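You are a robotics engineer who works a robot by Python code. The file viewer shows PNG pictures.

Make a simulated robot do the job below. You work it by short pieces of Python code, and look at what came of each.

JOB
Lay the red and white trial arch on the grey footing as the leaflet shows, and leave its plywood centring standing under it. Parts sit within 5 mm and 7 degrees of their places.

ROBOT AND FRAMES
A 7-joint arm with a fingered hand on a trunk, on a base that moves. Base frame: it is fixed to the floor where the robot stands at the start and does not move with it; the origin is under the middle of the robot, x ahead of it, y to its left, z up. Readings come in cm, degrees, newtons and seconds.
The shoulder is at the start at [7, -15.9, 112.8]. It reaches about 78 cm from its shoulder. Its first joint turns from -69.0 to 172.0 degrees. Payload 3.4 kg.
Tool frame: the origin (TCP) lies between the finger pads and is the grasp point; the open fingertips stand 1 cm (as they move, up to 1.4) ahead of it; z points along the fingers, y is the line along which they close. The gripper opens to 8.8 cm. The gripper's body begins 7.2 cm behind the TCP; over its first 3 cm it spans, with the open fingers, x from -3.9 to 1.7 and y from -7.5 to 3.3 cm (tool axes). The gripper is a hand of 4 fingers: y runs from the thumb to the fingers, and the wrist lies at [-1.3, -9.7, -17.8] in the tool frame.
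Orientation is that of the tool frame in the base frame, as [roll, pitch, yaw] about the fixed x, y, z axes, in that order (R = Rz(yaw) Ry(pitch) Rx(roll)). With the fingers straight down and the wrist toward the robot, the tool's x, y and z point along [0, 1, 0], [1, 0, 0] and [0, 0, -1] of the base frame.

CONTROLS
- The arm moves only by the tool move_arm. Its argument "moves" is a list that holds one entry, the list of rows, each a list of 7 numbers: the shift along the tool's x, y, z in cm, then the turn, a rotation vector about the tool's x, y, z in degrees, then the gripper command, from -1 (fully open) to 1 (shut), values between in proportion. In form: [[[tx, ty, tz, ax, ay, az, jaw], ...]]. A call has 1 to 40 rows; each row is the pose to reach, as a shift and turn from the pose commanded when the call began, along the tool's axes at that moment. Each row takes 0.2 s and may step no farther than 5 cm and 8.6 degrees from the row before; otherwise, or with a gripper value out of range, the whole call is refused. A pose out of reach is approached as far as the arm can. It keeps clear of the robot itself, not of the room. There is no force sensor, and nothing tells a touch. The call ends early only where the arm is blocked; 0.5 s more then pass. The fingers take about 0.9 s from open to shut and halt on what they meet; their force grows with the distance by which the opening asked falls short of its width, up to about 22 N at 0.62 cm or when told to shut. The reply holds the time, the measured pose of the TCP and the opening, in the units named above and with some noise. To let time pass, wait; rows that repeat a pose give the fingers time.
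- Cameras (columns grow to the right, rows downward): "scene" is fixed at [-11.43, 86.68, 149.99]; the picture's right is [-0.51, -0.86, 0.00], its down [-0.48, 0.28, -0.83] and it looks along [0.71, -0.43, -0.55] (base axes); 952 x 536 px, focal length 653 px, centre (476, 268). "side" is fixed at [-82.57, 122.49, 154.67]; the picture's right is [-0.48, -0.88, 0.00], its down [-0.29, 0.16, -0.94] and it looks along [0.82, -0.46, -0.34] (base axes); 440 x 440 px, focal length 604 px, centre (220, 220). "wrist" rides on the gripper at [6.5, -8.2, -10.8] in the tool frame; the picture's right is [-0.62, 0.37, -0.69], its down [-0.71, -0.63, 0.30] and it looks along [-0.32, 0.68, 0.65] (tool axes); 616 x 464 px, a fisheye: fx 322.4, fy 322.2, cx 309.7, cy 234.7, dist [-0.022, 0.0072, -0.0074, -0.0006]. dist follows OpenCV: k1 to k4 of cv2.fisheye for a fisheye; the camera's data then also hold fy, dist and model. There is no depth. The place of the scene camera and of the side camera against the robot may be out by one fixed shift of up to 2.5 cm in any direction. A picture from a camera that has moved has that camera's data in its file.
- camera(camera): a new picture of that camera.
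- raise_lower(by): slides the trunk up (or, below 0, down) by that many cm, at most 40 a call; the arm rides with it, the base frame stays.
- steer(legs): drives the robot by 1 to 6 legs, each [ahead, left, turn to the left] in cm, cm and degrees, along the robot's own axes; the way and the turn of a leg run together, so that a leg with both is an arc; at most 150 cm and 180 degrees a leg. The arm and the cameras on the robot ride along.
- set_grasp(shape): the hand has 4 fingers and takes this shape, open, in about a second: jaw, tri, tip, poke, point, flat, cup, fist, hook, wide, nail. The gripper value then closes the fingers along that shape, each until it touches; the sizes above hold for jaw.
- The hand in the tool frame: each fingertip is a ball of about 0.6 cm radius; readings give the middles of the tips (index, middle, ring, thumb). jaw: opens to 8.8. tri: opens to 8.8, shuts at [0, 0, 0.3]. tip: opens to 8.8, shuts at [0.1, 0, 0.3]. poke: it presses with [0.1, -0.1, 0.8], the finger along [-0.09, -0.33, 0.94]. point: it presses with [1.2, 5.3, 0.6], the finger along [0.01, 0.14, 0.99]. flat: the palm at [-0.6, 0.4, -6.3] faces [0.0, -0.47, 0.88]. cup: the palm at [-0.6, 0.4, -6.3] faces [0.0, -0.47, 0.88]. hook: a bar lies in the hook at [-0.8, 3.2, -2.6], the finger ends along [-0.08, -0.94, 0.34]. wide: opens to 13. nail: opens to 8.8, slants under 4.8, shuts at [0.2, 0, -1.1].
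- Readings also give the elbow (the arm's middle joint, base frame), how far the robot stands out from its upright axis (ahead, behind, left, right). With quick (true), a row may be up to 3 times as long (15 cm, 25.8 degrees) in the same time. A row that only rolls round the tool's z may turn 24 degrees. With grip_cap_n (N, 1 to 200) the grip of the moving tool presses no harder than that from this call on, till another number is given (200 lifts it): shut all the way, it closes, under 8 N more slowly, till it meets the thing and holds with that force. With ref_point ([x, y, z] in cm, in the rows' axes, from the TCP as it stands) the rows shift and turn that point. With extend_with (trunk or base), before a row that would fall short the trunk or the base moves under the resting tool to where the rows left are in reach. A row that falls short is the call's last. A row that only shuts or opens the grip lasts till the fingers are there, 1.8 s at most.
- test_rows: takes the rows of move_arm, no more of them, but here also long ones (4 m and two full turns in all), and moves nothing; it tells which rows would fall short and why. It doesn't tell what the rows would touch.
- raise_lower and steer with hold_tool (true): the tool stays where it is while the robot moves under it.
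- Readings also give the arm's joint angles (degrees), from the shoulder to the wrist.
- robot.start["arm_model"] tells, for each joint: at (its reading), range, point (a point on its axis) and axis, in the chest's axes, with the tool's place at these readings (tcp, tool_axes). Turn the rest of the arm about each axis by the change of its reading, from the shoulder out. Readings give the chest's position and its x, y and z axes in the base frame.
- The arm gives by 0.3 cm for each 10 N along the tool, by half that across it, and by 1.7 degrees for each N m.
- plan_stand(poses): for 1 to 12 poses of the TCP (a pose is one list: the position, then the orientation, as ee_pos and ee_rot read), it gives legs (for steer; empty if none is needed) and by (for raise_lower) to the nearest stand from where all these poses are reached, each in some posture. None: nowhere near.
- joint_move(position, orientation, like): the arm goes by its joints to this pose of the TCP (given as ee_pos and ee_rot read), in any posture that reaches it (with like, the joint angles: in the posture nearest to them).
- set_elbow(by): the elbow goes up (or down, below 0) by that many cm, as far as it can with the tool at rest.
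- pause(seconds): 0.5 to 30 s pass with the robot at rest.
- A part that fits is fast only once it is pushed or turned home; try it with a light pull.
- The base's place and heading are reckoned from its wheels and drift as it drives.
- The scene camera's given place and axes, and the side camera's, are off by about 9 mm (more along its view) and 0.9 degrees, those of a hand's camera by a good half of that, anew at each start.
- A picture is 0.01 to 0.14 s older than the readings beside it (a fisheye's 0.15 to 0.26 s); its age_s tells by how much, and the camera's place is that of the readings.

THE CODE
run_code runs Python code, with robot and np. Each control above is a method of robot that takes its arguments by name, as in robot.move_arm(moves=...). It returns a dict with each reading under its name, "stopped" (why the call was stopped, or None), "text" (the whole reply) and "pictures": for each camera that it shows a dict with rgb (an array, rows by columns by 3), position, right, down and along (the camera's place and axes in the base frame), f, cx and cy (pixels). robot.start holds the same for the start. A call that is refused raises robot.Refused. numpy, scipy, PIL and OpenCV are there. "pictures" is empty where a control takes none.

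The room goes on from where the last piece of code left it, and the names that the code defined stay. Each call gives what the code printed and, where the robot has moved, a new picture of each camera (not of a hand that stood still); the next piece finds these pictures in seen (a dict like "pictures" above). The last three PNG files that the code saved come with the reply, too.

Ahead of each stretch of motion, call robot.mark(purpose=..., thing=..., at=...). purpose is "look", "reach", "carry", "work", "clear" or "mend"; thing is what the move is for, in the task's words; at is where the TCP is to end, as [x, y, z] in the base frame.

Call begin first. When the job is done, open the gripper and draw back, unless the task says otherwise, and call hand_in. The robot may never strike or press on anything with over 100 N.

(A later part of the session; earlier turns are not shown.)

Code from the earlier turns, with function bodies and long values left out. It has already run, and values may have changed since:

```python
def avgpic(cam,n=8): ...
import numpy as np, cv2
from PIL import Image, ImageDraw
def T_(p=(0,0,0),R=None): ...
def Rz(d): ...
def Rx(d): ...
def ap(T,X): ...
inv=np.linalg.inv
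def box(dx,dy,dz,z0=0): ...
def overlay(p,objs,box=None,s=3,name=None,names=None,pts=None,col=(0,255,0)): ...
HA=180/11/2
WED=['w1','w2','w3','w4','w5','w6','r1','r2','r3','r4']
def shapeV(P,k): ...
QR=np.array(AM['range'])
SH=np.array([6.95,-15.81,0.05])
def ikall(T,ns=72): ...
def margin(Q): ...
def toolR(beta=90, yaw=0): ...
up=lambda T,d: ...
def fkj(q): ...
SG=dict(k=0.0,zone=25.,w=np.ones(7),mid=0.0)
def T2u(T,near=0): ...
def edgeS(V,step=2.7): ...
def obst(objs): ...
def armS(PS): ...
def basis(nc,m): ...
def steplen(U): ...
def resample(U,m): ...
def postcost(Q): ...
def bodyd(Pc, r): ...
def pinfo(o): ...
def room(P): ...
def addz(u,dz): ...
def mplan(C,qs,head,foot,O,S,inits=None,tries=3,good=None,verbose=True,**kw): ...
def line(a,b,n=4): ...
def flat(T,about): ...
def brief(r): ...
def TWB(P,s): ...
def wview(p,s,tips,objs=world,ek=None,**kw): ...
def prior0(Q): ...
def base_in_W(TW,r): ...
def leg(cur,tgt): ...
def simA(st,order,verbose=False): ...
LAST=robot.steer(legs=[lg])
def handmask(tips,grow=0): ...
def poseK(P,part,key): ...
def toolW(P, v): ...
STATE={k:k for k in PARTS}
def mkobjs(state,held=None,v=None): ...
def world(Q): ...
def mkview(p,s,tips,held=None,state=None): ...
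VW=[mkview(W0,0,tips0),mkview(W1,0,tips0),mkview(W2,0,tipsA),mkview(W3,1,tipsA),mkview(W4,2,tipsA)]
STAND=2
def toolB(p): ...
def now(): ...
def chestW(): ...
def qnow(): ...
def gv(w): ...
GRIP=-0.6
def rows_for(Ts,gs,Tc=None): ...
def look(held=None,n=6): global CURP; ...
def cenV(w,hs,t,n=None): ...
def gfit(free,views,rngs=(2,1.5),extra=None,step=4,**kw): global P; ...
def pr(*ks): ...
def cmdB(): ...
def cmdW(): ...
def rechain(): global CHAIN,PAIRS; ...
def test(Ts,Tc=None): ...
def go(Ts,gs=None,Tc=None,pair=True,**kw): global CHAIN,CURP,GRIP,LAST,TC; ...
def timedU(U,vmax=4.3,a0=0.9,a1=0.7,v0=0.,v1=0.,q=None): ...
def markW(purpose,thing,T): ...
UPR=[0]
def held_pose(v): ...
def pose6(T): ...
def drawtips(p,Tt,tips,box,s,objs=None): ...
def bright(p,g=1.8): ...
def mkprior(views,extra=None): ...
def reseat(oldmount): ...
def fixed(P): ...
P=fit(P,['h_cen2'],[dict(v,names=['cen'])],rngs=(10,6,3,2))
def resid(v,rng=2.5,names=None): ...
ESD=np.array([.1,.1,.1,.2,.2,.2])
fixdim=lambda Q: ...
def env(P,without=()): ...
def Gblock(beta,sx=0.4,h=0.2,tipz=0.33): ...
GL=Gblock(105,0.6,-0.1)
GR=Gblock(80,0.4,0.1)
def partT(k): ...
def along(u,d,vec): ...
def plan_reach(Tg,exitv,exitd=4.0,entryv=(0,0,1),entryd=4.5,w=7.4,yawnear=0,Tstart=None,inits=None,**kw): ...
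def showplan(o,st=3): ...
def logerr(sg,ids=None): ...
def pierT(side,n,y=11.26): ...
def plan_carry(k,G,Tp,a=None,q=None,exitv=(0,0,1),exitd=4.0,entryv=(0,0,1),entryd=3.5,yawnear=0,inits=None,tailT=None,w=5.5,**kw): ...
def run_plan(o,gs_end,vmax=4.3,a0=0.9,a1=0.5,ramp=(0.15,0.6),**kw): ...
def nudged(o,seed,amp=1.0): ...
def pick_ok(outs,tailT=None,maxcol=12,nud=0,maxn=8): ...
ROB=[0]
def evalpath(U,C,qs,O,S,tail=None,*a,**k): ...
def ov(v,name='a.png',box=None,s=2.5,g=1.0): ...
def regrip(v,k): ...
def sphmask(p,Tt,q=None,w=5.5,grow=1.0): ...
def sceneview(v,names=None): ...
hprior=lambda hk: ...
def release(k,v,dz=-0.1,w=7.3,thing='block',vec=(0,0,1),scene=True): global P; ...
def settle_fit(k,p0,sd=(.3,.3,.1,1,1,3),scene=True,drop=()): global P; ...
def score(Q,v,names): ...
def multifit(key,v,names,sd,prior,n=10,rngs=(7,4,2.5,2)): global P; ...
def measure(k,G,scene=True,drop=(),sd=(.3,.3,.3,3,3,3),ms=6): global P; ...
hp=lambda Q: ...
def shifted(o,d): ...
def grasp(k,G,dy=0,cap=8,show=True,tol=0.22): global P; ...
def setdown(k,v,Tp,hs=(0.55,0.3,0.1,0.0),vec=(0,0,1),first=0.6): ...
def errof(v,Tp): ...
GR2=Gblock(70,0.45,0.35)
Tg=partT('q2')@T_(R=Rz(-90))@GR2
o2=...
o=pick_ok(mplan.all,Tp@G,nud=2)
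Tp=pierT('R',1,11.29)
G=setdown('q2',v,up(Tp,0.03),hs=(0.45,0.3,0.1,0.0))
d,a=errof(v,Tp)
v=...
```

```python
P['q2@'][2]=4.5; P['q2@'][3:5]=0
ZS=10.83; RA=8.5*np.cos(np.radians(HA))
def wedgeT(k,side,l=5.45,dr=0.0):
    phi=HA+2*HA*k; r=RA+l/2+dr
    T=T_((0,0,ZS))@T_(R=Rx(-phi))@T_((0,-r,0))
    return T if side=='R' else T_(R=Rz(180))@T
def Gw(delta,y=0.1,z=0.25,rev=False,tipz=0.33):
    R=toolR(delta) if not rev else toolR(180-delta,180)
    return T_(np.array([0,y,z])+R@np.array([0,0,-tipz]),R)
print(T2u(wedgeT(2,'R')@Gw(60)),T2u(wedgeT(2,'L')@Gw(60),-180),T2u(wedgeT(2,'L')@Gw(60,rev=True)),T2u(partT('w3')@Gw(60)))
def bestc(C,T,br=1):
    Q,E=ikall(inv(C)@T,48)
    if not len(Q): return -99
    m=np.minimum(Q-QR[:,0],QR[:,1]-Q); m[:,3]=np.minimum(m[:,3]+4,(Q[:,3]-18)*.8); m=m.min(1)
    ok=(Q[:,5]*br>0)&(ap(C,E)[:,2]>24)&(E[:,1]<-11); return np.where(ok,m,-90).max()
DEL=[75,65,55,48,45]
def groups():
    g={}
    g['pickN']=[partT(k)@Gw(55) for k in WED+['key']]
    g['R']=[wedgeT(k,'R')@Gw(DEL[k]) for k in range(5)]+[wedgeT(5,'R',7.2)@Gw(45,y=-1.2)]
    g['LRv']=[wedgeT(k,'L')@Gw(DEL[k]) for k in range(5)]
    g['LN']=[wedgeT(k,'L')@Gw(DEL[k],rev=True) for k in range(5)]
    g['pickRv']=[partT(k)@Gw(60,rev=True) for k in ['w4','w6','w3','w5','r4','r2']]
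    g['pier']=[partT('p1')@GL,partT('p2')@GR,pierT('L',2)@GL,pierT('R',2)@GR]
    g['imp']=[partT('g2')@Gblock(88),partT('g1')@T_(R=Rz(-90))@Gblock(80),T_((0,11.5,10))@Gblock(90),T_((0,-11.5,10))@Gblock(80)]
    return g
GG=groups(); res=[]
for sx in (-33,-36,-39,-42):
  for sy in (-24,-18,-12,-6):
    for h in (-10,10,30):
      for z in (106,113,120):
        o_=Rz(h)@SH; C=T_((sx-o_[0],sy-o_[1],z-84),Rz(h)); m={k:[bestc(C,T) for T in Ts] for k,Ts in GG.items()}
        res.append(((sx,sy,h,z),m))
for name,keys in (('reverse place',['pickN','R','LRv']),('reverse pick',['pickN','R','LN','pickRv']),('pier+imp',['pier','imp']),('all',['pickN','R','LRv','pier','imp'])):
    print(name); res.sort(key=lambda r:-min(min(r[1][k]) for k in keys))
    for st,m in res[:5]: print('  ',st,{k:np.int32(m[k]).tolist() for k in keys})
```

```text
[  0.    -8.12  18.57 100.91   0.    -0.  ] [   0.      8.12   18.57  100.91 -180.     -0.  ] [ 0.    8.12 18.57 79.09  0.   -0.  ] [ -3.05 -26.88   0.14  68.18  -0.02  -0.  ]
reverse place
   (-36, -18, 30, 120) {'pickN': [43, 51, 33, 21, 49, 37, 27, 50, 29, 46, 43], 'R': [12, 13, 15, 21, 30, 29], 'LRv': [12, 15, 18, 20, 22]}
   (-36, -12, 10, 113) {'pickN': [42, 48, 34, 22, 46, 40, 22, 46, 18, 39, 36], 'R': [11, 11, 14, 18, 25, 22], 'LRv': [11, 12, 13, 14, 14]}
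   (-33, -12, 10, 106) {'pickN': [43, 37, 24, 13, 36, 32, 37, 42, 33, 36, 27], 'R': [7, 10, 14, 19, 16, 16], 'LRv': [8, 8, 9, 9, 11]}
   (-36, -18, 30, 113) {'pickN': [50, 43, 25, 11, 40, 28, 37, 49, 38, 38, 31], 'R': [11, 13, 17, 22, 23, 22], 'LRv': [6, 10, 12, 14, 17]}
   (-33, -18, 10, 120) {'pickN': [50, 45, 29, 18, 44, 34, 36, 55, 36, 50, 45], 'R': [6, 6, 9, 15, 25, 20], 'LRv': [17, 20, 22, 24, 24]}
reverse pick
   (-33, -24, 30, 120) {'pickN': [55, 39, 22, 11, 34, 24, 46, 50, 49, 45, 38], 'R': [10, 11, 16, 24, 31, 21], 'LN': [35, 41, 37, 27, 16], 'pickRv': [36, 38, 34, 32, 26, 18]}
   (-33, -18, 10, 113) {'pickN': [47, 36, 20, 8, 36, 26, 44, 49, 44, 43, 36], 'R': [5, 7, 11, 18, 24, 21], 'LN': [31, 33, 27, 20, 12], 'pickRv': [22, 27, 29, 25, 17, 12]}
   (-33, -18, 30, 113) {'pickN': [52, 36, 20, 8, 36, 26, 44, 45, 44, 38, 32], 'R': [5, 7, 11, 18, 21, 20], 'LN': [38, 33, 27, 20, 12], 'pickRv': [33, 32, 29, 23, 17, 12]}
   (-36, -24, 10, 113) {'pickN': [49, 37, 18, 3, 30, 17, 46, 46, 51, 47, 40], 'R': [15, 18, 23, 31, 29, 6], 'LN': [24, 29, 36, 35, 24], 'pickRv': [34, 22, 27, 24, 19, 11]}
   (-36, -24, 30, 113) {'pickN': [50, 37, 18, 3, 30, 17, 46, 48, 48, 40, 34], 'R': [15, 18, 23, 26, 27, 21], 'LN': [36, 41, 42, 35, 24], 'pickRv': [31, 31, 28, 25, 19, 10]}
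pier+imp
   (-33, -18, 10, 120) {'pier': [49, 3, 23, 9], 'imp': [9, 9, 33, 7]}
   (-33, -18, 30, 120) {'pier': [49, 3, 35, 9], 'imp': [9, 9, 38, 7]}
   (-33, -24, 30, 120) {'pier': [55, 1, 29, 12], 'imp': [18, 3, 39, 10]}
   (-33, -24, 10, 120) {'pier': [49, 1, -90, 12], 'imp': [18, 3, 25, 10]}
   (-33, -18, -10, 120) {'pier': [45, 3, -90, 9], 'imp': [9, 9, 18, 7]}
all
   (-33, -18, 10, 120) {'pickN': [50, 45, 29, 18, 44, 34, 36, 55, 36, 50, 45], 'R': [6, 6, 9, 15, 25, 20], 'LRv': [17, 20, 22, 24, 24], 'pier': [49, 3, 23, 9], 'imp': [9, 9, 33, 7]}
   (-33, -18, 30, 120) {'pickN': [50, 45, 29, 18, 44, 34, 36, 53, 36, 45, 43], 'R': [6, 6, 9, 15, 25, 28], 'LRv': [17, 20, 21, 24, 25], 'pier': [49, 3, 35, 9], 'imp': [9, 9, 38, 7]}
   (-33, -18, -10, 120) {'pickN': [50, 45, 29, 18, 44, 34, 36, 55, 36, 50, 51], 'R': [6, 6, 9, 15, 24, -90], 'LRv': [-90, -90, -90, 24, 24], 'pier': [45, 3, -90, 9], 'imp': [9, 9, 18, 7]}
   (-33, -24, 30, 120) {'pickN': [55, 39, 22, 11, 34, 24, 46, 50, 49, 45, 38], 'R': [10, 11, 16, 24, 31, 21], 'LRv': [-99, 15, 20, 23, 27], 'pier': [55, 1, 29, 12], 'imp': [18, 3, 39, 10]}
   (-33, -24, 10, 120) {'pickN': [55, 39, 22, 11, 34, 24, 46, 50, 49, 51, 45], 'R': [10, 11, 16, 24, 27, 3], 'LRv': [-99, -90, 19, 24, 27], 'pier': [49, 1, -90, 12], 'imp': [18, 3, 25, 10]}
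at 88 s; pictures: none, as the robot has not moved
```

```python
import os
ps=avgpic('scene',6); Image.fromarray(ps['rgb']).resize((1428,804),Image.BICUBIC).save('a.png')
pw=avgpic('wrist',4); Image.fromarray(pw['rgb']).resize((1232,928),Image.BICUBIC).save('b.png')
pd_=avgpic('side',4); Image.fromarray(pd_['rgb']).resize((880,880),Image.BICUBIC).save('c.png')
print(STATE); print({k:np.round(v,3) for k,v in P.items() if not (k[0] in 'eh' and k[1:].isdigit())}); print(RA,ZS,HA,ESD,SG,ROB,UPR,GRIP)
```

```text
{'w1': 'w1', 'w2': 'w2', 'w3': 'w3', 'w4': 'w4', 'w5': 'w5', 'w6': 'w6', 'r1': 'r1', 'r2': 'r2', 'r3': 'r3', 'r4': 'r4', 'key': 'key', 'p1': 'p1', 'p2': 'p2', 'p3': 'p3@', 'p4': 'p4@', 'q1': 'q1@', 'g1': 'g1', 'g2': 'g2', 'cen': 'cen@', 'q2': 'q2@'}
{'ft': array([12.99, 38.  ,  2.  ]), 'bat': array([ 1.44, 13.96,  2.21,  2.29]), 'kerb': array([ 6.96,  1.47,  0.8 , 14.86]), 'pier': array([5.5, 5.5, 3. ]), 'imp': array([6.  , 6.  , 1.83]), 'wed': array([5.45, 2.44, 5.5 ]), 'keyd': array([7.2 , 2.44, 5.5 ]), 'ha': np.float64(8.182), 'cenD': array([16.95, 10.89,  2.98]), 'cen': array([ 12.39,  49.31, -18.32]), 'p1': array([ 12.32, -11.29,   1.24]), 'p2': array([-12.97, -17.87,  12.53]), 'p3': array([ 1.43, 52.88, 15.69]), 'q1': array([-10.45,  46.28, -23.95]), 'g1': array([ 29.52, -21.2 ,  39.2 ]), 'g2': array([ 28.33, -32.78, -11.43]), 'cS': array([-0.27, -0.74, -0.28, -0.42,  0.13, -0.13]), 'cD': array([-0.46, -0.77, -1.57,  0.05,  0.33,  0.52]), 'cW0': array([-0.36,  0.56, -0.99, -0.98, -0.07,  0.69]), 'w1': array([ 15.  , -26.91,   0.03]), 'w2': array([  5.98, -26.92,   0.43]), 'w3': array([ -3.05, -26.89,  -0.02]), 'w4': array([-12.06, -26.87,   0.06]), 'w5': array([ -3.04, -36.4 ,  -0.04]), 'w6': array([-12.05, -36.4 ,   0.17]), 'r1': array([ 14.99, -36.4 ,  -0.04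]), 'r2': array([  5.98, -36.41,   0.33]), 'r3': array([  5.96, -45.89,   0.07]), 'r4': array([ -3.04, -45.88,   0.04]), 'key': array([-13.59, -48.86,  -0.06]), 'p4': array([23.16, 54.54,  0.88]), 'q2': array([25.63, 44.31, 35.34]), 'mount': array([ 0.08,  0.41,  1.01, -0.28, -0.07,  0.28]), 'wb0': array([-68.71, -13.28, -84.03, -14.03]), 'wb1': array([-69.  , -13.05, -83.95, -14.32]), 'wb2': array([-68.93, -12.84, -83.9 , -14.37]), 'h_cen': array([-0.54,  0.35,  0.49, -0.24,  2.8 ,  0.83]), 'h_cen2': array([ 0.2 , -0.59,  0.58, -2.22, -1.05,  1.32]), 'sq': array([ 5.37,  5.25, 11.27]), 'h_cen3': array([-0.13,  0.03,  0.01,  0.19,  0.5 ,  0.4 ]), 'h_cen4': array([ 0.03, -0.08,  0.01, -0.28, -0.09, -0.  ]), 'h_cen5': array([ 0.04, -0.07,  0.13, -0.31, -0.11, -0.06]), 'cen@': array([-0.01, -0.02,  0.02, -0.03,  0.06, -0.23]), 'h_p3': array([ 0.28, -0.04,  0.11, -0.6 , -0.1 ,  0.3 ]), 'p3@': array([ 0.09, 11.25,  1.5 ,  0.  ,  0.  ,  0.48]), 'p4@': array([ -0.01, -11.27,   1.5 ,   0.  ,   0.  ,  -0.47]), 'q1@': array([-0.  , 11.24,  4.5 ,  0.  ,  0.  ,  0.08]), 'q2@': array([  0.07, -11.24,   4.5 ,   0.  ,   0.  ,  -0.18])}
8.413482255987928 10.83 8.181818181818182 [0.1 0.1 0.1 0.2 0.2 0.2] {'k': 0.7, 'zone': 22.0, 'w': array([1., 1., 1., 1., 1., 1., 1.]), 'mid': 0.0} [3] [0] -0.640449438202247
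at 88 s; pictures: a.png, b.png, c.png
```

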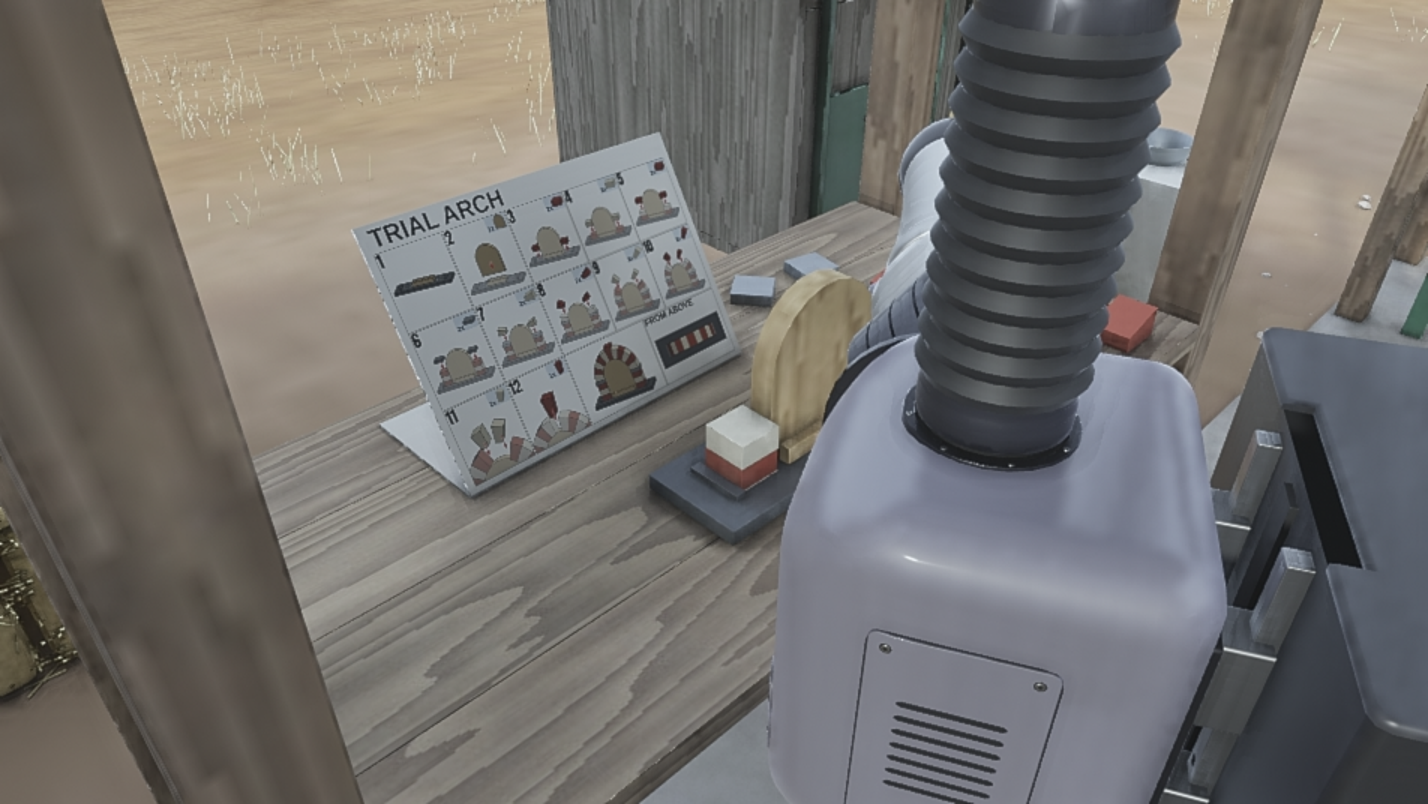

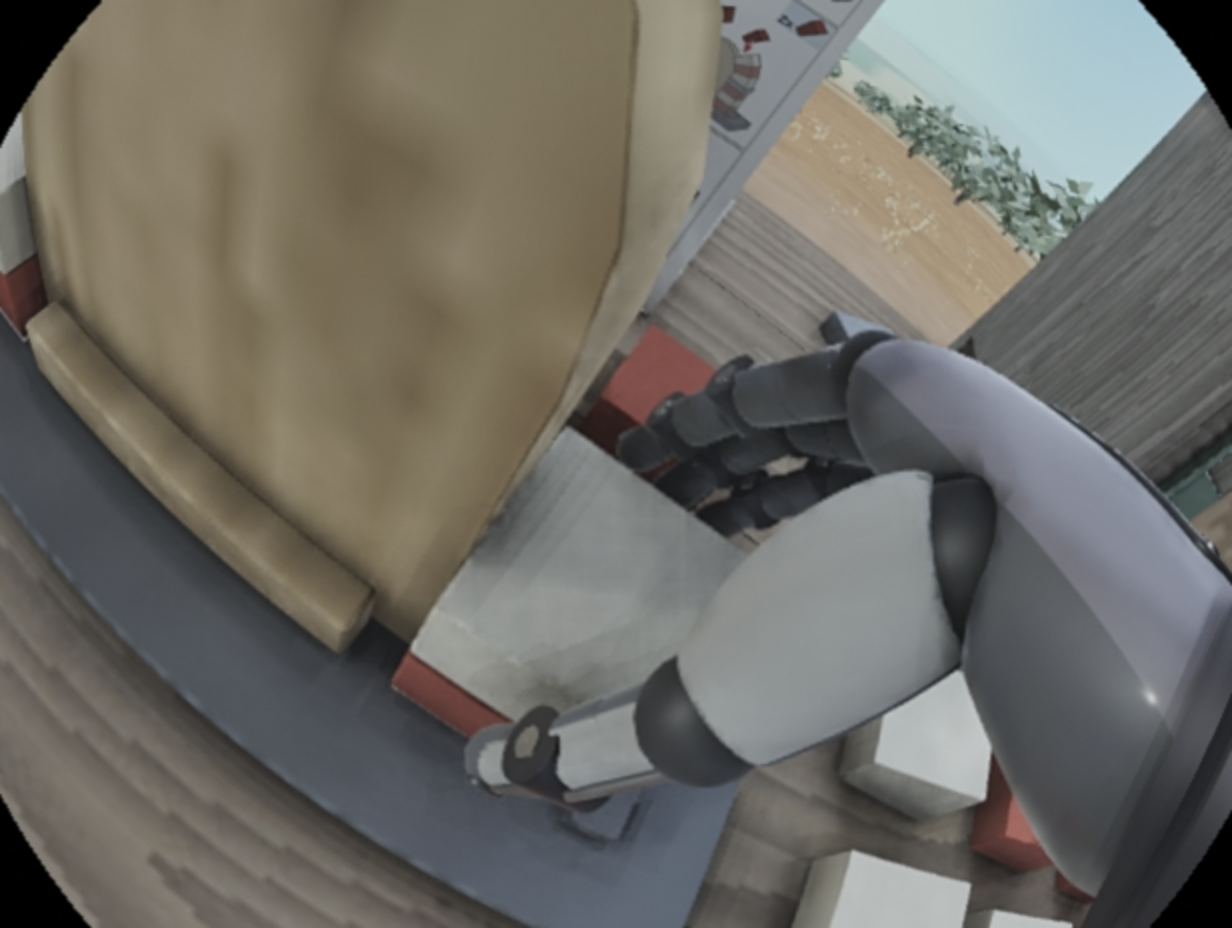

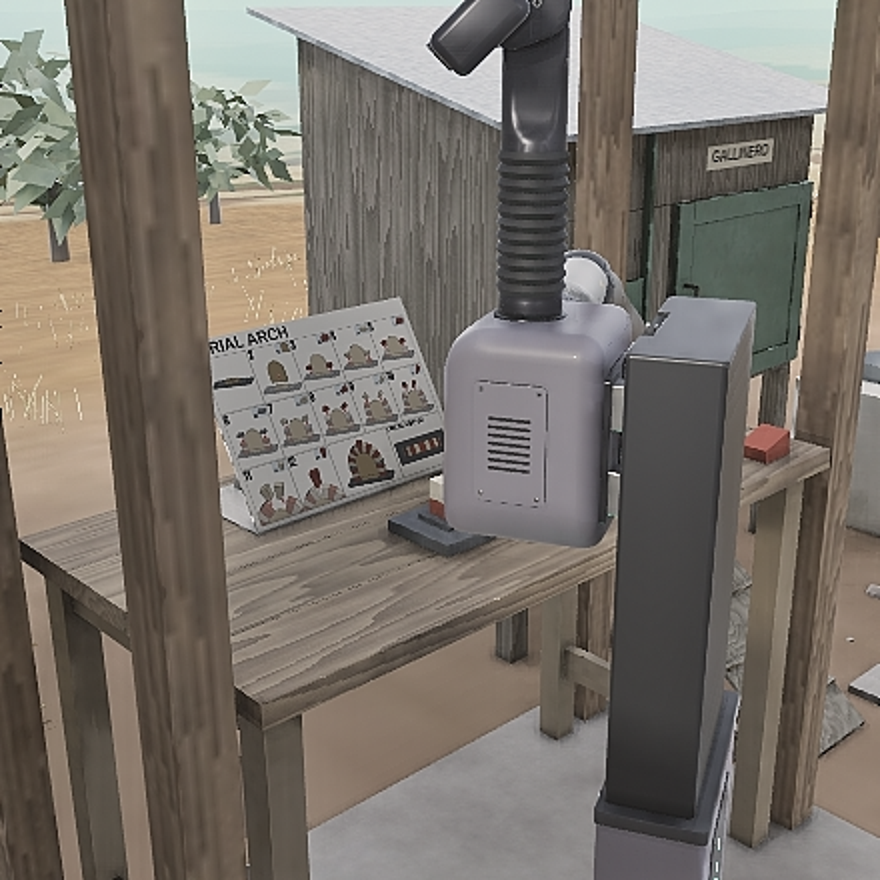

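```python
import time
print(os.cpu_count()); print(QR)
ZW=-P['wb2'][2]; print(chestW(), ap(chestW(),fkj(qnow())[3][1]))
def standC(sx,sy,h,z):
    b=np.array([sx,sy])-(Rz(h)@np.r_[6.95,-15.81,0])[:2]
    C=chestW(); cur=base_in_W(TWB(P,STAND),LAST)
    Tb=T_((cur[0],cur[1],0),Rz(cur[2])); rel=inv(Tb)@C
    return T_((b[0],b[1],z-120.3),Rz(h))@rel
Cb=standC(-34,-18,30,120); print(Cb, ap(Cb,fkj(qnow())[3][1]))
def archobjs(nR,nL,removed=()):
    o=dict(fixed(P)); o['cen']=world(P)['cen']
    for s,sg in (('L',1),('R',-1)):
        o['pier'+s]=box(5.5,5.5,9)+[0,sg*11.26,0]; o['imp'+s]=box(6,6,1.83,9)+[0,sg*11.5,0]
    for k in range(nR): o['R%d'%k]=ap(wedgeT(k,'R'),shapeV(P,'w1'))
    for k in range(nL): o['L%d'%k]=ap(wedgeT(k,'L'),shapeV(P,'w1'))
    for k in WED+['key']:
        if k not in removed: o[k]=ap(partT(k),shapeV(P,k))
    o.update(room(P)); return obst({k:v for k,v in o.items() if not k.startswith('sq')})
def startq(C,T,br=1):
    Q,E=ikall(inv(C)@T,72)
    if not len(Q): return None
    ok=(Q[:,5]*br>0)&(ap(C,E)[:,2]>24)&(E[:,1]<-11); c=postcost(Q)+1e3*(~ok); return Q[c.argmin()]
for k in ['w1','w4','r3','key']:
    for rev in (False,True):
        T=partT(k)@Gw(55,rev=rev); q=startq(Cb,T); print(k,rev,None if q is None else (np.int32(q),int(margin(q[None])[0])))
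for k in range(5):
    for nm,T in (('R',wedgeT(k,'R')@Gw(DEL[k])),('Lrv',wedgeT(k,'L')@Gw(DEL[k])),('Ln',wedgeT(k,'L')@Gw(DEL[k],rev=True))):
        q=startq(Cb,T); print(k,nm,None if q is None else (np.int32(q),int(margin(q[None])[0]),np.round(ap(Cb,fkj(q)[3][3])),np.round(ap(Cb,fkj(q)[3][5]))))
```

```text
2
[[ -66.  170.]
 [ -23.  147.]
 [-147.  147.]
 [   2.  144.]
 [-164.  164.]
 [-115.  115.]
 [-172.  172.]]
[[  0.89  -0.46   0.   -46.67]
 [  0.46   0.89  -0.    39.68]
 [  0.     0.     1.    36.25]
 [  0.     0.     0.     1.  ]] [-33.17  28.92  36.25]
[[  0.87  -0.5    0.   -47.46]
 [  0.5    0.87  -0.    -8.01]
 [  0.     0.     1.    35.95]
 [  0.     0.     0.     1.  ]] [-33.58 -18.27  35.95]
w1 False (array([109,  42, -27,  80, -75,  44,  79], dtype=int32), 60)
w1 True None
w4 False (array([122,  54, -48, 129, -64,  70,  28], dtype=int32), 14)
w4 True (array([ 75, 101,  64, 103, 122,  76,   6], dtype=int32), 38)
r3 False (array([108,  67, -38,  63, -94,  61,  84], dtype=int32), 53)
r3 True None
key False (array([   1,  105,   68,   85, -104,   66,   59], dtype=int32), 41)
key True (array([  81,   51,  -50,   63, -134,   88,  -83], dtype=int32), 26)
0 R (array([ 77,  92,  89, 140,  42,  70, -89], dtype=int32), 3, array([-18., -42.,  36.]), array([-10., -14.,  30.]))
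0 Lrv (array([ 96,  14,  59,  48, 142,  98,  58], dtype=int32), 16, array([-7., -9., 38.]), array([10., 14., 30.]))
0 Ln (array([118,  19,  46, 106,  73,  71, -65], dtype=int32), 37, array([ -8., -12.,  47.]), array([-10.,  12.,  31.]))
1 R (array([105,  85,  68, 139,  49,  82, -92], dtype=int32), 4, array([-16., -40.,  36.]), array([-10., -11.,  34.]))
1 Lrv (array([ 99,  23,  65,  59, 140,  96,  60], dtype=int32), 18, array([ -6., -13.,  39.]), array([10., 11., 34.]))
1 Ln (array([124,  26,  46, 113,  72,  68, -63], dtype=int32), 30, array([ -9., -16.,  49.]), array([-10.,   9.,  34.]))
2 R (array([136,  70,  40, 137,  59,  84, -86], dtype=int32), 6, array([-13., -36.,  43.]), array([-10.,  -8.,  36.]))
2 Lrv (array([102,  32,  68,  68, 140,  93,  59], dtype=int32), 21, array([ -6., -17.,  40.]), array([10.,  8., 36.]))
2 Ln (array([124,  38,  51, 120,  67,  70, -63], dtype=int32), 23, array([ -8., -22.,  48.]), array([-10.,   5.,  36.]))
3 R (array([140,  51,  39, 131,  71,  84, -83], dtype=int32), 12, array([-11., -29.,  49.]), array([-10.,  -2.,  38.]))
3 Lrv (array([101,  43,  75,  78, 138,  91,  57], dtype=int32), 23, array([ -6., -23.,  40.]), array([10.,  2., 38.]))
3 Ln (array([120,  55,  60, 128,  59,  72, -65], dtype=int32), 15, array([ -9., -29.,  44.]), array([-10.,  -0.,  37.]))
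4 R (array([139,  29,  38, 120,  84,  85, -85], dtype=int32), 23, array([-12., -20.,  54.]), array([-10.,   5.,  38.]))
4 Lrv (array([ 93,  56,  88,  87, 137,  89,  50], dtype=int32), 25, array([ -7., -29.,  37.]), array([10., -5., 38.]))
4 Ln (array([101,  74,  79, 136,  51,  67, -69], dtype=int32), 7, array([-12., -36.,  37.]), array([-10.,  -7.,  37.]))
at 88 s; pictures: none, as the robot has not moved
```

```python
t=time.time()
for nm,G,dy in (('GR',GR,0),('GR2',GR2,0),('b90',Gblock(88),0),('GL',GL,0),('GR-90',GR,-90)):
    Tg=partT('p2')@T_(R=Rz(dy))@G
    print(nm,bestc(chestW(),Tg),bestc(chestW(),pierT('R',2)@G),bestc(chestW(),pierT('L',2)@G),test([up(cmdW(),6),up(Tg,6),Tg]))
Tg=partT('p2')@GR
o=plan_reach(Tg,(0,-0.25,1),exitd=3.5,w=7.5,skip=(2,4.5),tries=3,good=None,want=2.4,verbose=False)
o=pick_ok(mplan.all,nud=2)
if o: 
    showplan(o)
    o2=plan_carry('p2',GR,T_((0,-0.35,0.9))@pierT('R',2),a=o['curve'][-1],q=o['qend'],entryv=(0,-0.4,1),tailT=pierT('R',2),tries=3,good=None,want=2.2); showplan(o2)
print(time.time()-t)
```

```text
GR 2.5659133770138967 37.98203406571508 28.49636517132815 every row is in reach
GR2 -99 27.144658540459133 33.99588988856182 would fall short: row 2, 3 (row 2: the arm is stretched; short by 2.9 cm and 2.0 degrees; the last pose is in reach with the trunk moved by -15.0 cm; with extend_with the robot looks for a place from which the rows are in reach)
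b90 23.087234986175623 45.30171827830651 24.34237459571459 every row is in reach
GL 42.54397955850216 56.163724188895515 17.954909900531845 every row is in reach
GR-90 56.45639451223509 37.98203406571508 28.49636517132815 every row is in reach
cost 129 L 27 {'col': 0.0, 'arm': 0.0, 'body': 0.0, 'err': 0.0, 'lim': 10.1, 'end': 58.5, 'jv': 4.3, 'bend': 1.3, 'lean': 0.0} margin 19 arm 6.0 body 26.3 qend [ 139  103  -82   21 -105   79   74]
[  0.4 -10.8   5.5  70.4   1.1  -0.9] 0.6 [ 126   78  -59   46 -107   69   90]
[ -0.1 -11.8   8.9  70.9   1.3  -0.9] 1.4 [ 127   74  -69   47 -100   75   90]
[ -2.8 -13.   10.2  73.9   2.2  -1.1] 2.3 [129  72 -79  53 -95  78  84]
[ -5.8 -14.1  10.2  76.7   4.1  -1.4] 2.7 [129  72 -84  56 -92  80  77]
[ -8.7 -15.    9.2  78.7   6.8  -1.6] 2.4 [129  75 -86  56 -91  82  71]
[-11.1 -16.3   7.5  79.7   9.8  -1. ] 3.8 [129  81 -87  50 -91  84  68]
[-12.9 -17.5   4.9  80.   12.4  -0.1] 2.7 [130  90 -85  39 -94  84  68]
[-13.  -17.5   1.2  80.   12.5   0. ] 0.9 [ 136   99  -82   28 -102   80   71]
[-13.  -17.5  -0.   80.   12.5   0. ] 0.3 [ 139  103  -82   21 -105   79   74]
cost 46 L 25 {'col': 0.0, 'arm': 0.0, 'body': 0.0, 'err': 0.0, 'lim': 8.8, 'end': 0.3, 'jv': 3.6, 'bend': 1.9, 'lean': 0.0} margin 19 arm 6.0 body 26.3 qend [127  65 -71  65 -91  66  76]
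[-13.  -17.5  -0.   80.   12.5   0. ] 0.0 [ 139  103  -82   21 -105   79   74]
[-13.  -17.5   3.4  80.   12.4  -0. ] 2.9 [131  93 -82  35 -97  82  68]
[-11.4 -16.2   5.7  81.   10.2  -0.5] 4.0 [129  82 -84  51 -92  81  65]
[ -9.4 -15.    7.6  81.7   7.8  -1. ] 2.9 [129  75 -84  59 -90  79  65]
[ -6.9 -14.3   9.4  81.5   5.6  -1.2] 2.1 [129  70 -84  62 -90  78  69]
[ -4.2 -13.7  10.8  80.9   3.4  -0.9] 2.6 [129  67 -83  62 -90  76  74]
[ -1.3 -12.9  11.8  80.3   1.1  -0.3] 2.0 [129  64 -80  62 -90  73  79]
[  0.  -11.7   9.9  80.    0.    0. ] 0.8 [128  64 -75  64 -91  69  78]
[  0.  -11.3   8.9  80.    0.    0. ] 0.4 [127  64 -73  64 -91  67  77]
17.642404794692993
at 88 s; pictures: scene, wrist, side
```

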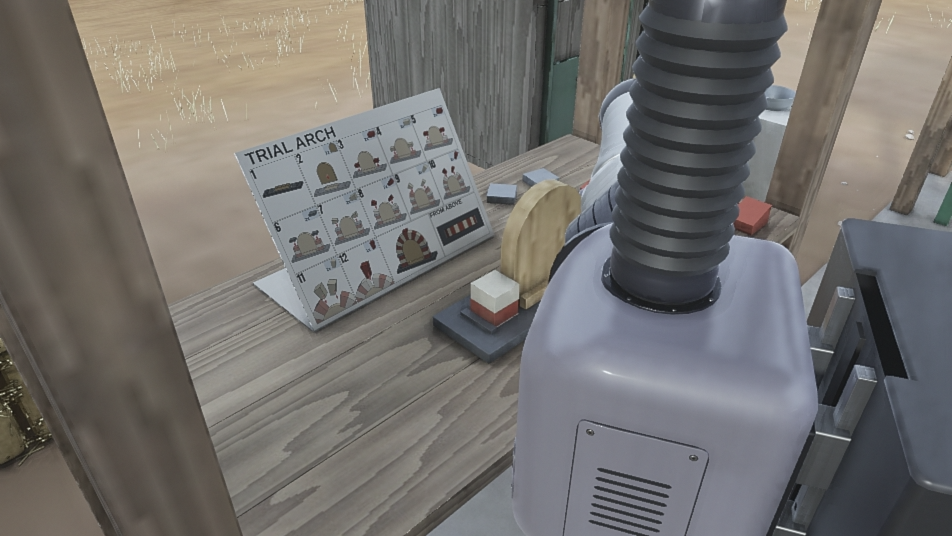

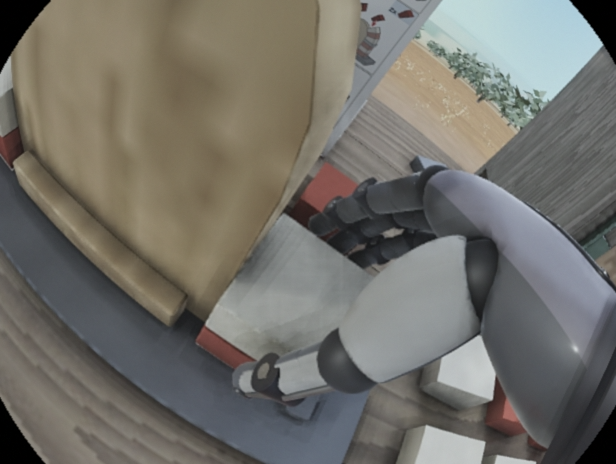

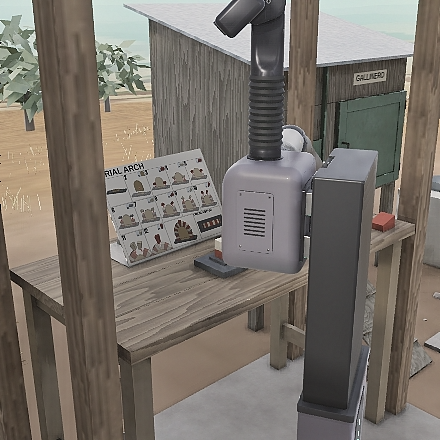

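```python
G85=Gblock(85,.4,.1); Tg=partT('p2')@G85
o=plan_reach(Tg,(0,-0.25,1),exitd=3.8,w=7.5,skip=(2,4.5),tries=3,good=None,want=2.4,verbose=False)
o=pick_ok(mplan.all,nud=2); showplan(o)
markW('reach','red pier block',Tg); run_plan(o,gv(7.6))
v=look(); ov(v,'a.png',s=2,g=1.3)
```

```text
cost 45 L 28 {'col': 0.0, 'arm': 0.0, 'body': 0.0, 'err': 0.0, 'lim': 2.8, 'end': 5.3, 'jv': 3.7, 'bend': 1.5, 'lean': 0.0} margin 33 arm 6.0 body 27.3 qend [135  94 -80  39 -99  74  61]
[  0.4 -10.8   5.5  70.4   1.1  -0.9] 0.6 [ 126   78  -59   46 -107   69   90]
[ -0.  -11.8   9.   70.9   1.4  -0.9] 1.5 [ 127   74  -69   47 -100   75   90]
[ -2.7 -12.9  10.   74.4   3.1  -0.6] 2.1 [129  72 -78  53 -95  78  83]
[ -5.5 -14.1  10.1  77.9   5.1  -0.5] 2.6 [130  72 -83  57 -92  80  75]
[ -8.3 -15.3   9.3  80.7   7.4  -0.5] 2.4 [130  74 -86  57 -90  81  69]
[-10.8 -16.4   7.5  83.   10.   -0.3] 3.5 [129  79 -87  55 -90  82  63]
[-12.9 -17.4   5.   84.8  12.3  -0. ] 2.9 [130  85 -86  50 -90  81  59]
[-13.1 -17.5   1.2  85.   12.5   0. ] 0.9 [133  91 -81  43 -97  75  60]
[-13.1 -17.5  -0.   85.   12.5   0. ] 0.5 [135  94 -80  39 -99  74  61]
t 91.3 rows 13 W [-12.99 -17.42  -0.09  84.94  12.44   0.14] w 7.37 q [134.4, 94.7, -78.9, 39.3, -100.3, 74.1, 61.6] dq [-1  0  1  0  0  0  0] err [0.07 0.08 0.06] [-0.14  0.06  0.07] stopped None
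at 91 s; pictures: scene, wrist, side, a.png
```

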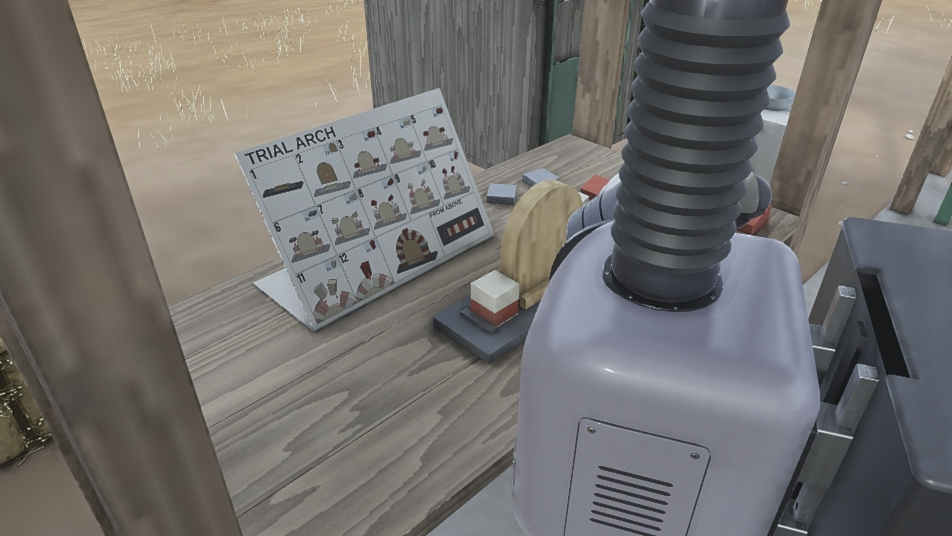

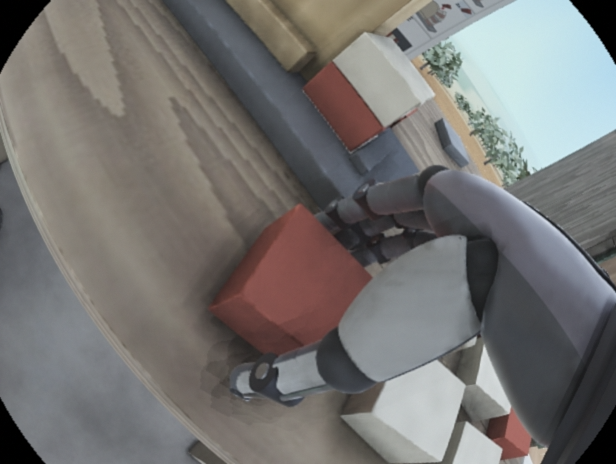

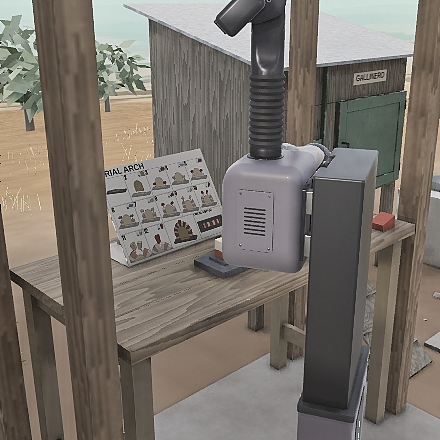

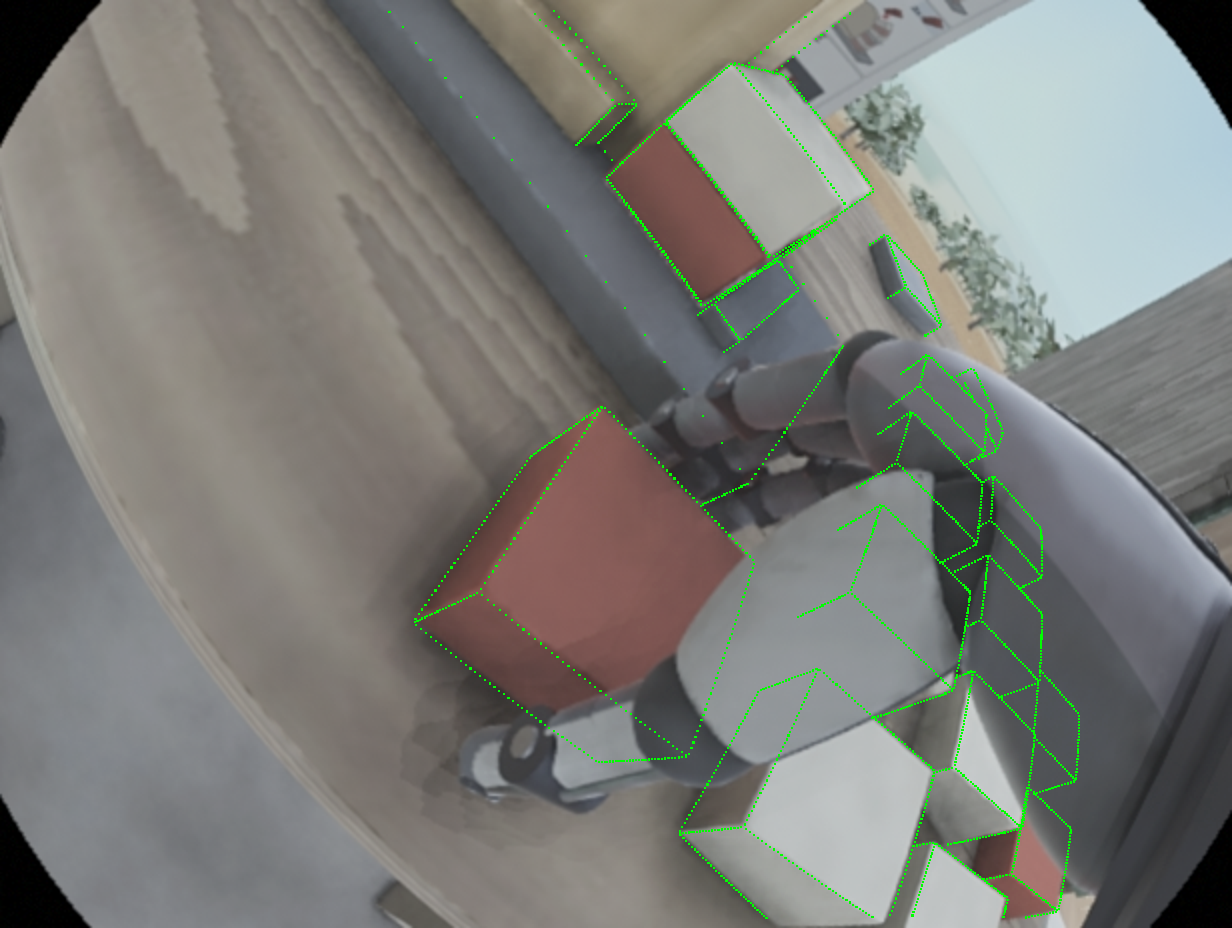

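```python
G=grasp('p2',G85)
Tp=pierT('R',2,11.28); Tpre=T_((0,-0.35,0.9))@Tp
plan_carry('p2',G,Tpre,entryv=(0,-0.4,1),tailT=Tp,tries=3,good=None,want=2.2,verbose=False)
o=pick_ok(mplan.all,Tp@G,nud=2); showplan(o)
if LAST['gripper_width']>4.7:
    markW('carry','red pier block',Tp@G); run_plan(o,None)
    v=measure('p2',G,scene=False,drop=['sqL','sqR'],sd=(.1,.1,.1,1.5,.8,1.2)); print(errof(v,Tp)); ov(v,'c.png',s=2,g=1.3)
```

```text
e [ 0.    0.03 -0.05 -0.02  0.2  -0.05] [423, 423, 423, 423, 423, 423] tool in part [ 0.05  0.4   0.46 85.11 -0.13  0.24] trim [ 0.08 -0.01 -0.  ]
t 92.9 rows 1 W [-12.99 -17.42  -0.09  84.96  12.44   0.17] w 5.04 q [134.5, 94.7, -78.9, 39.4, -100.2, 74.1, 61.5] dq [0 0 0 0 0 0 0] err [0.04 0.03 0.06] [ 0.08  0.15 -0.04] stopped None
held: tool in part [ 0.28  0.47  0.36 84.81  0.61 -0.38] [59, 59, 59, 59, 59, 59, 59, 59] tips [[0.53, 3.08, 0.31], [-1.02, 3.17, 0.29], [-2.34, 3.22, 0.08], [0.09, -3.18, 0.27]]
cost 33 L 25 {'col': 0.0, 'arm': 0.0, 'body': 0.0, 'err': 0.0, 'lim': 1.9, 'end': 0.2, 'jv': 3.0, 'bend': 1.7, 'lean': 0.0} margin 35 arm 6.0 body 25.8 qend [126  62 -70  69 -88  62  71]
[-13.  -17.5  -0.   85.   12.5   0. ] 0.1 [ 134   95  -78   38 -100   73   62]
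[-13.  -17.5   3.3  85.   12.4   0. ] 3.0 [129  88 -82  46 -93  78  60]
[-11.2 -16.7   5.8  85.3  10.4  -0.4] 4.0 [128  80 -83  54 -90  78  60]
[ -9.  -15.9   7.8  85.5   8.   -0.7] 2.7 [128  74 -84  60 -89  77  62]
[ -6.5 -15.1   9.5  85.3   5.8  -0.8] 2.2 [128  70 -83  62 -88  75  66]
[ -3.8 -14.2  10.8  85.1   3.6  -0.7] 2.9 [128  65 -82  64 -88  72  70]
[ -1.  -13.   11.7  84.9   1.6  -0.5] 2.2 [128  62 -79  66 -89  69  74]
[  0.3 -11.6   9.8  84.8   0.6  -0.4] 0.8 [126  61 -74  68 -89  65  73]
[  0.3 -11.2   8.8  84.8   0.6  -0.4] 0.4 [126  61 -72  68 -89  63  72]
t 95.9 rows 12 W [  0.38 -11.15   8.89  84.99   0.71  -0.17] w 5.04 q [129.4, 61.5, -73.5, 69.8, -90.4, 62.7, 71.8] dq [ 3  0 -1  0 -1 -1  0] err [ 0.02  0.1  -0.13] [-0.2  -0.18 -0.12] stopped None
fit [(927, 0.26)]
wrist [ -0.14 -11.47   8.26   2.69  -0.48  -2.01] e [-0.11  0.01  0.09 -0.05  0.    0.04] slip [ 0.25 -0.1   0.14 -2.86  0.29  2.06] [36, 24, 16, 11, 11, 10] [539, 471, 470, 248]
(array([-0.14, -0.19,  0.76]), array([ 2.69, -0.48, -2.01]))
at 96 s; pictures: scene, wrist, side, b.png, a.png, c.png
```

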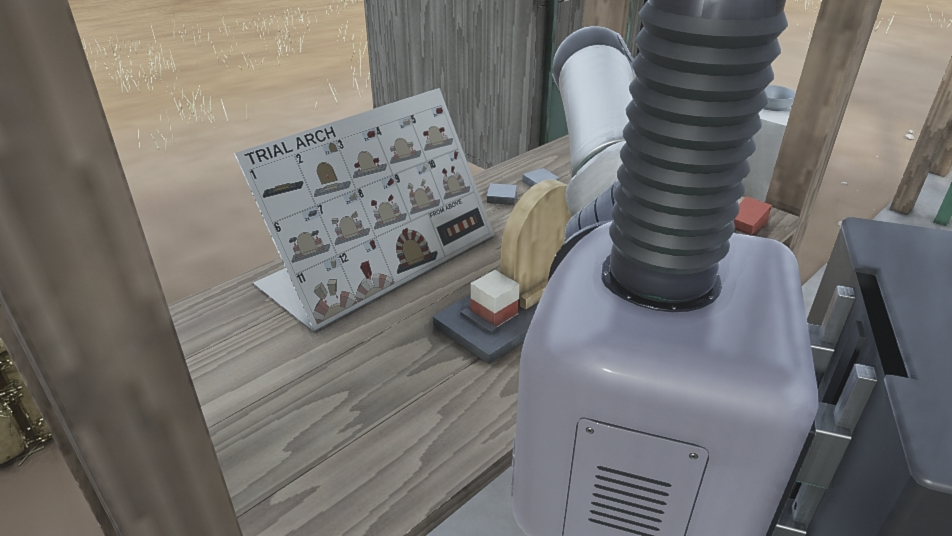

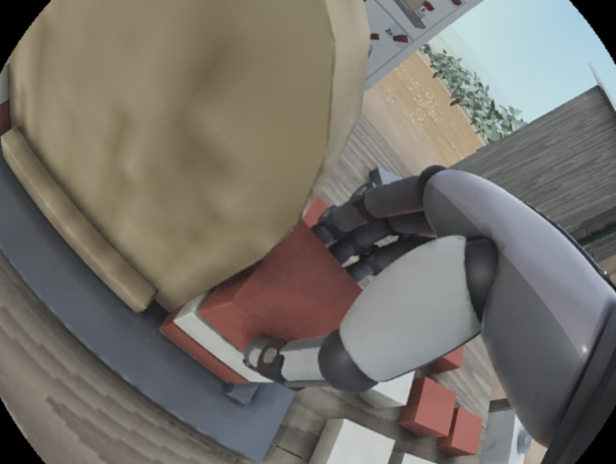

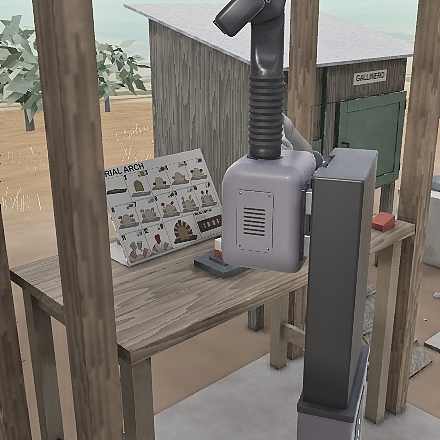

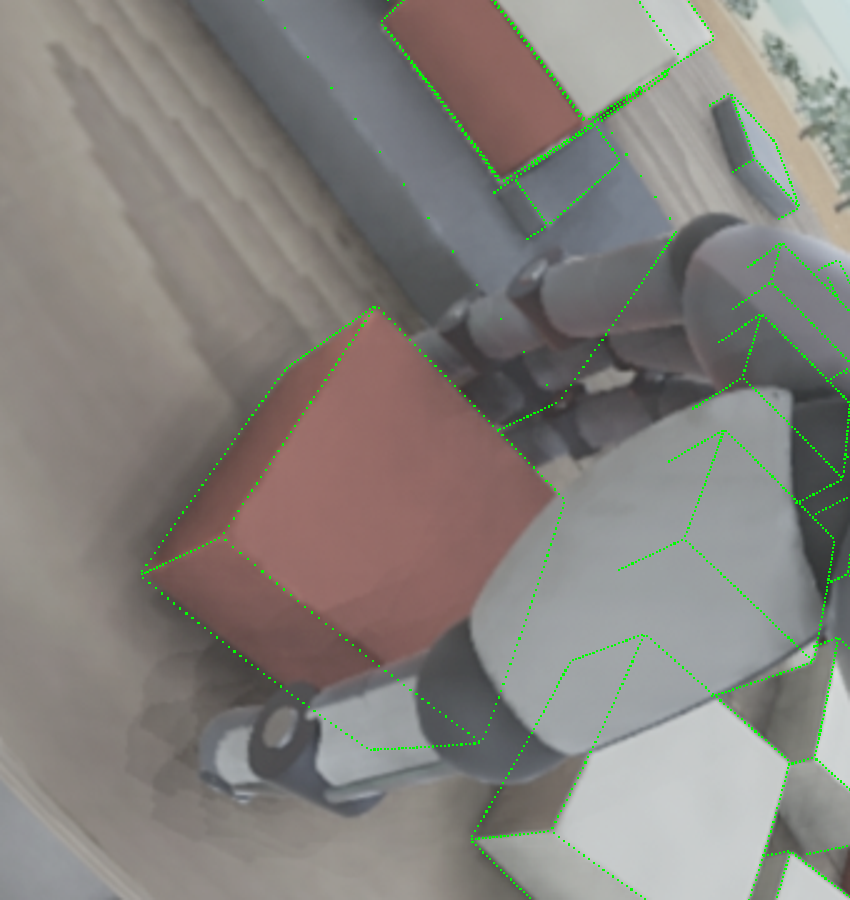

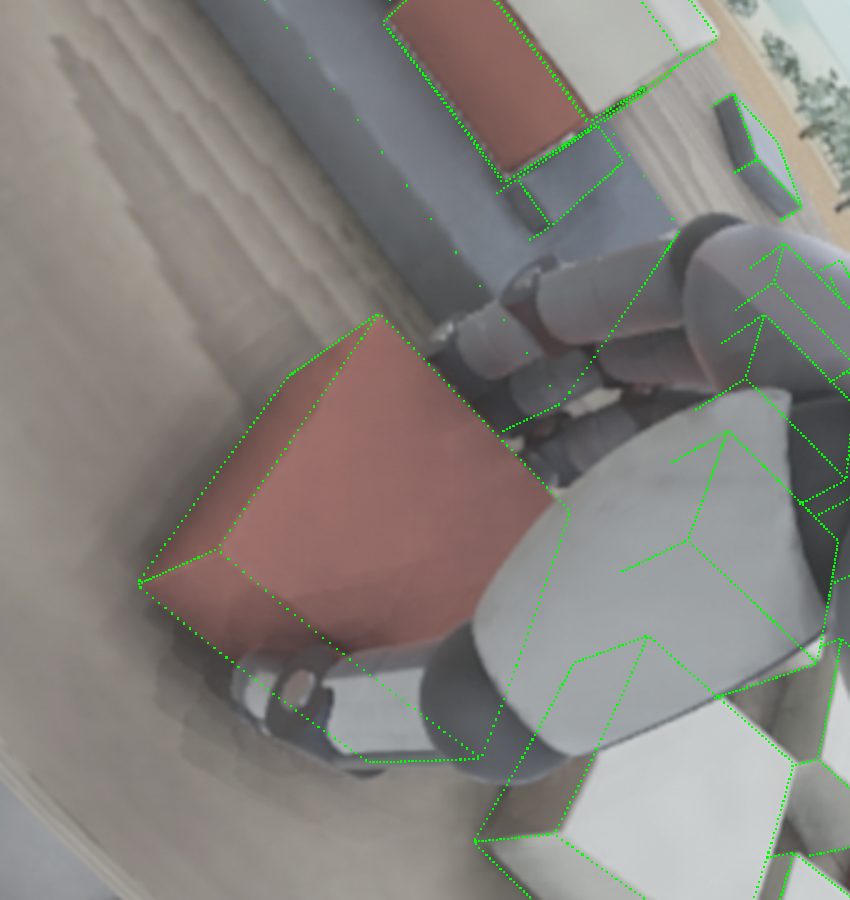

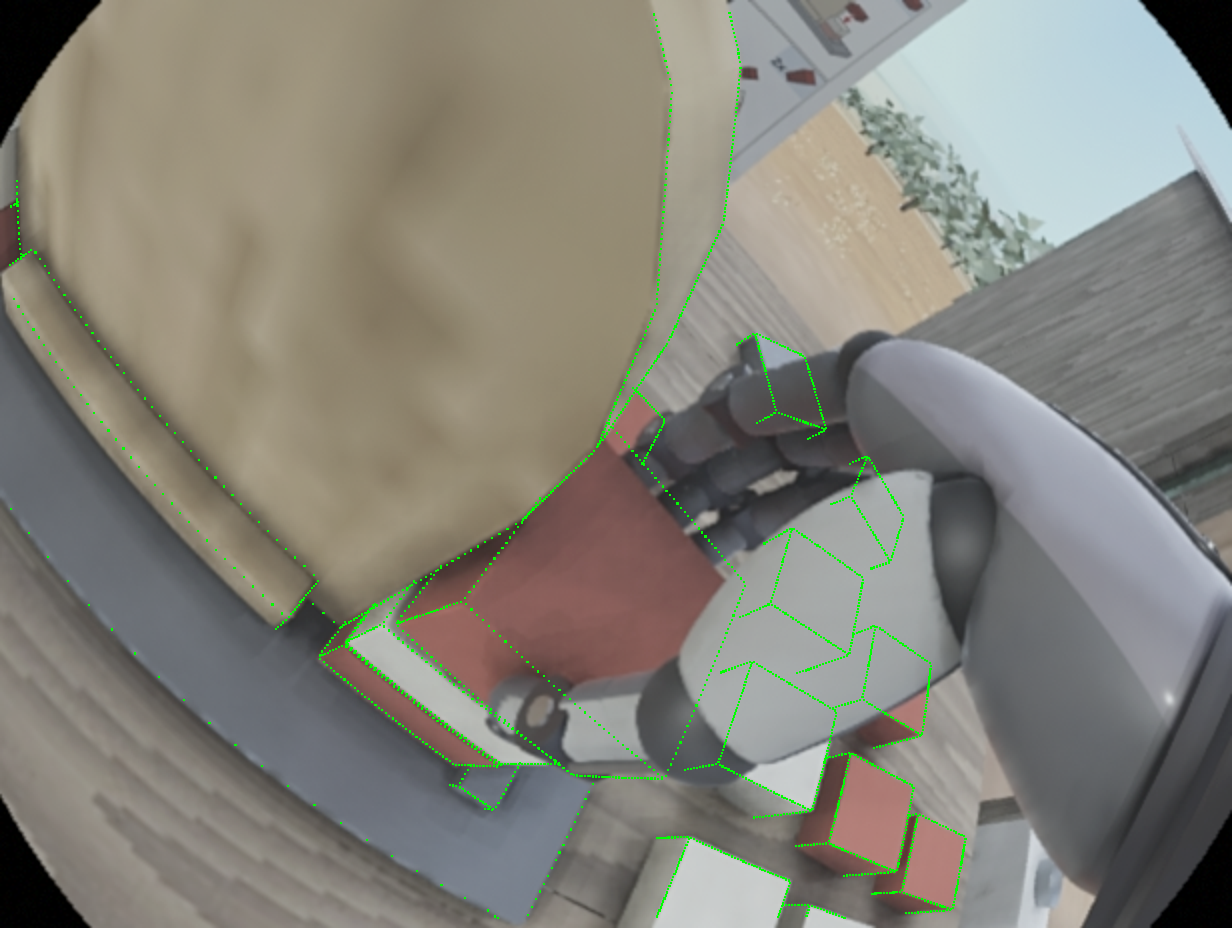

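```python
hk=v['held'][1]; vg=VW[-2]
bx=(170,195,390,400)
a=overlay(bright(v['cam'](P),1.6),v['objs'](P),bx,4.5,None,names=['p2'])
Q=dict(P); Q[hk]=np.zeros(6); b=overlay(bright(v['cam'](Q),1.6),v['objs'](Q),bx,4.5,None,names=['p2'])
a.save('a.png'); b.save('b.png')
print(LAST['fingertips'], vg['tips'])
Q[hk]=np.zeros(6); print(score(Q,v,['p2']),score(P,v,['p2']))
im=Image.fromarray(bright(vg['p'],1.6)['rgb']).crop(bx).resize(a.size,Image.BICUBIC); im.save('c.png')
```

```text
[[0.53, 3.08, 0.31], [-1.01, 3.09, 0.33], [-2.28, 3.11, 0.1], [-0.03, -3.19, 0.17]] [[0.53, 3.08, 0.31], [-1.02, 3.17, 0.29], [-2.34, 3.22, 0.08], [0.09, -3.18, 0.27]]
9.302902167692647 43.64214418478904
at 96 s; pictures: a.png, b.png, c.png
```

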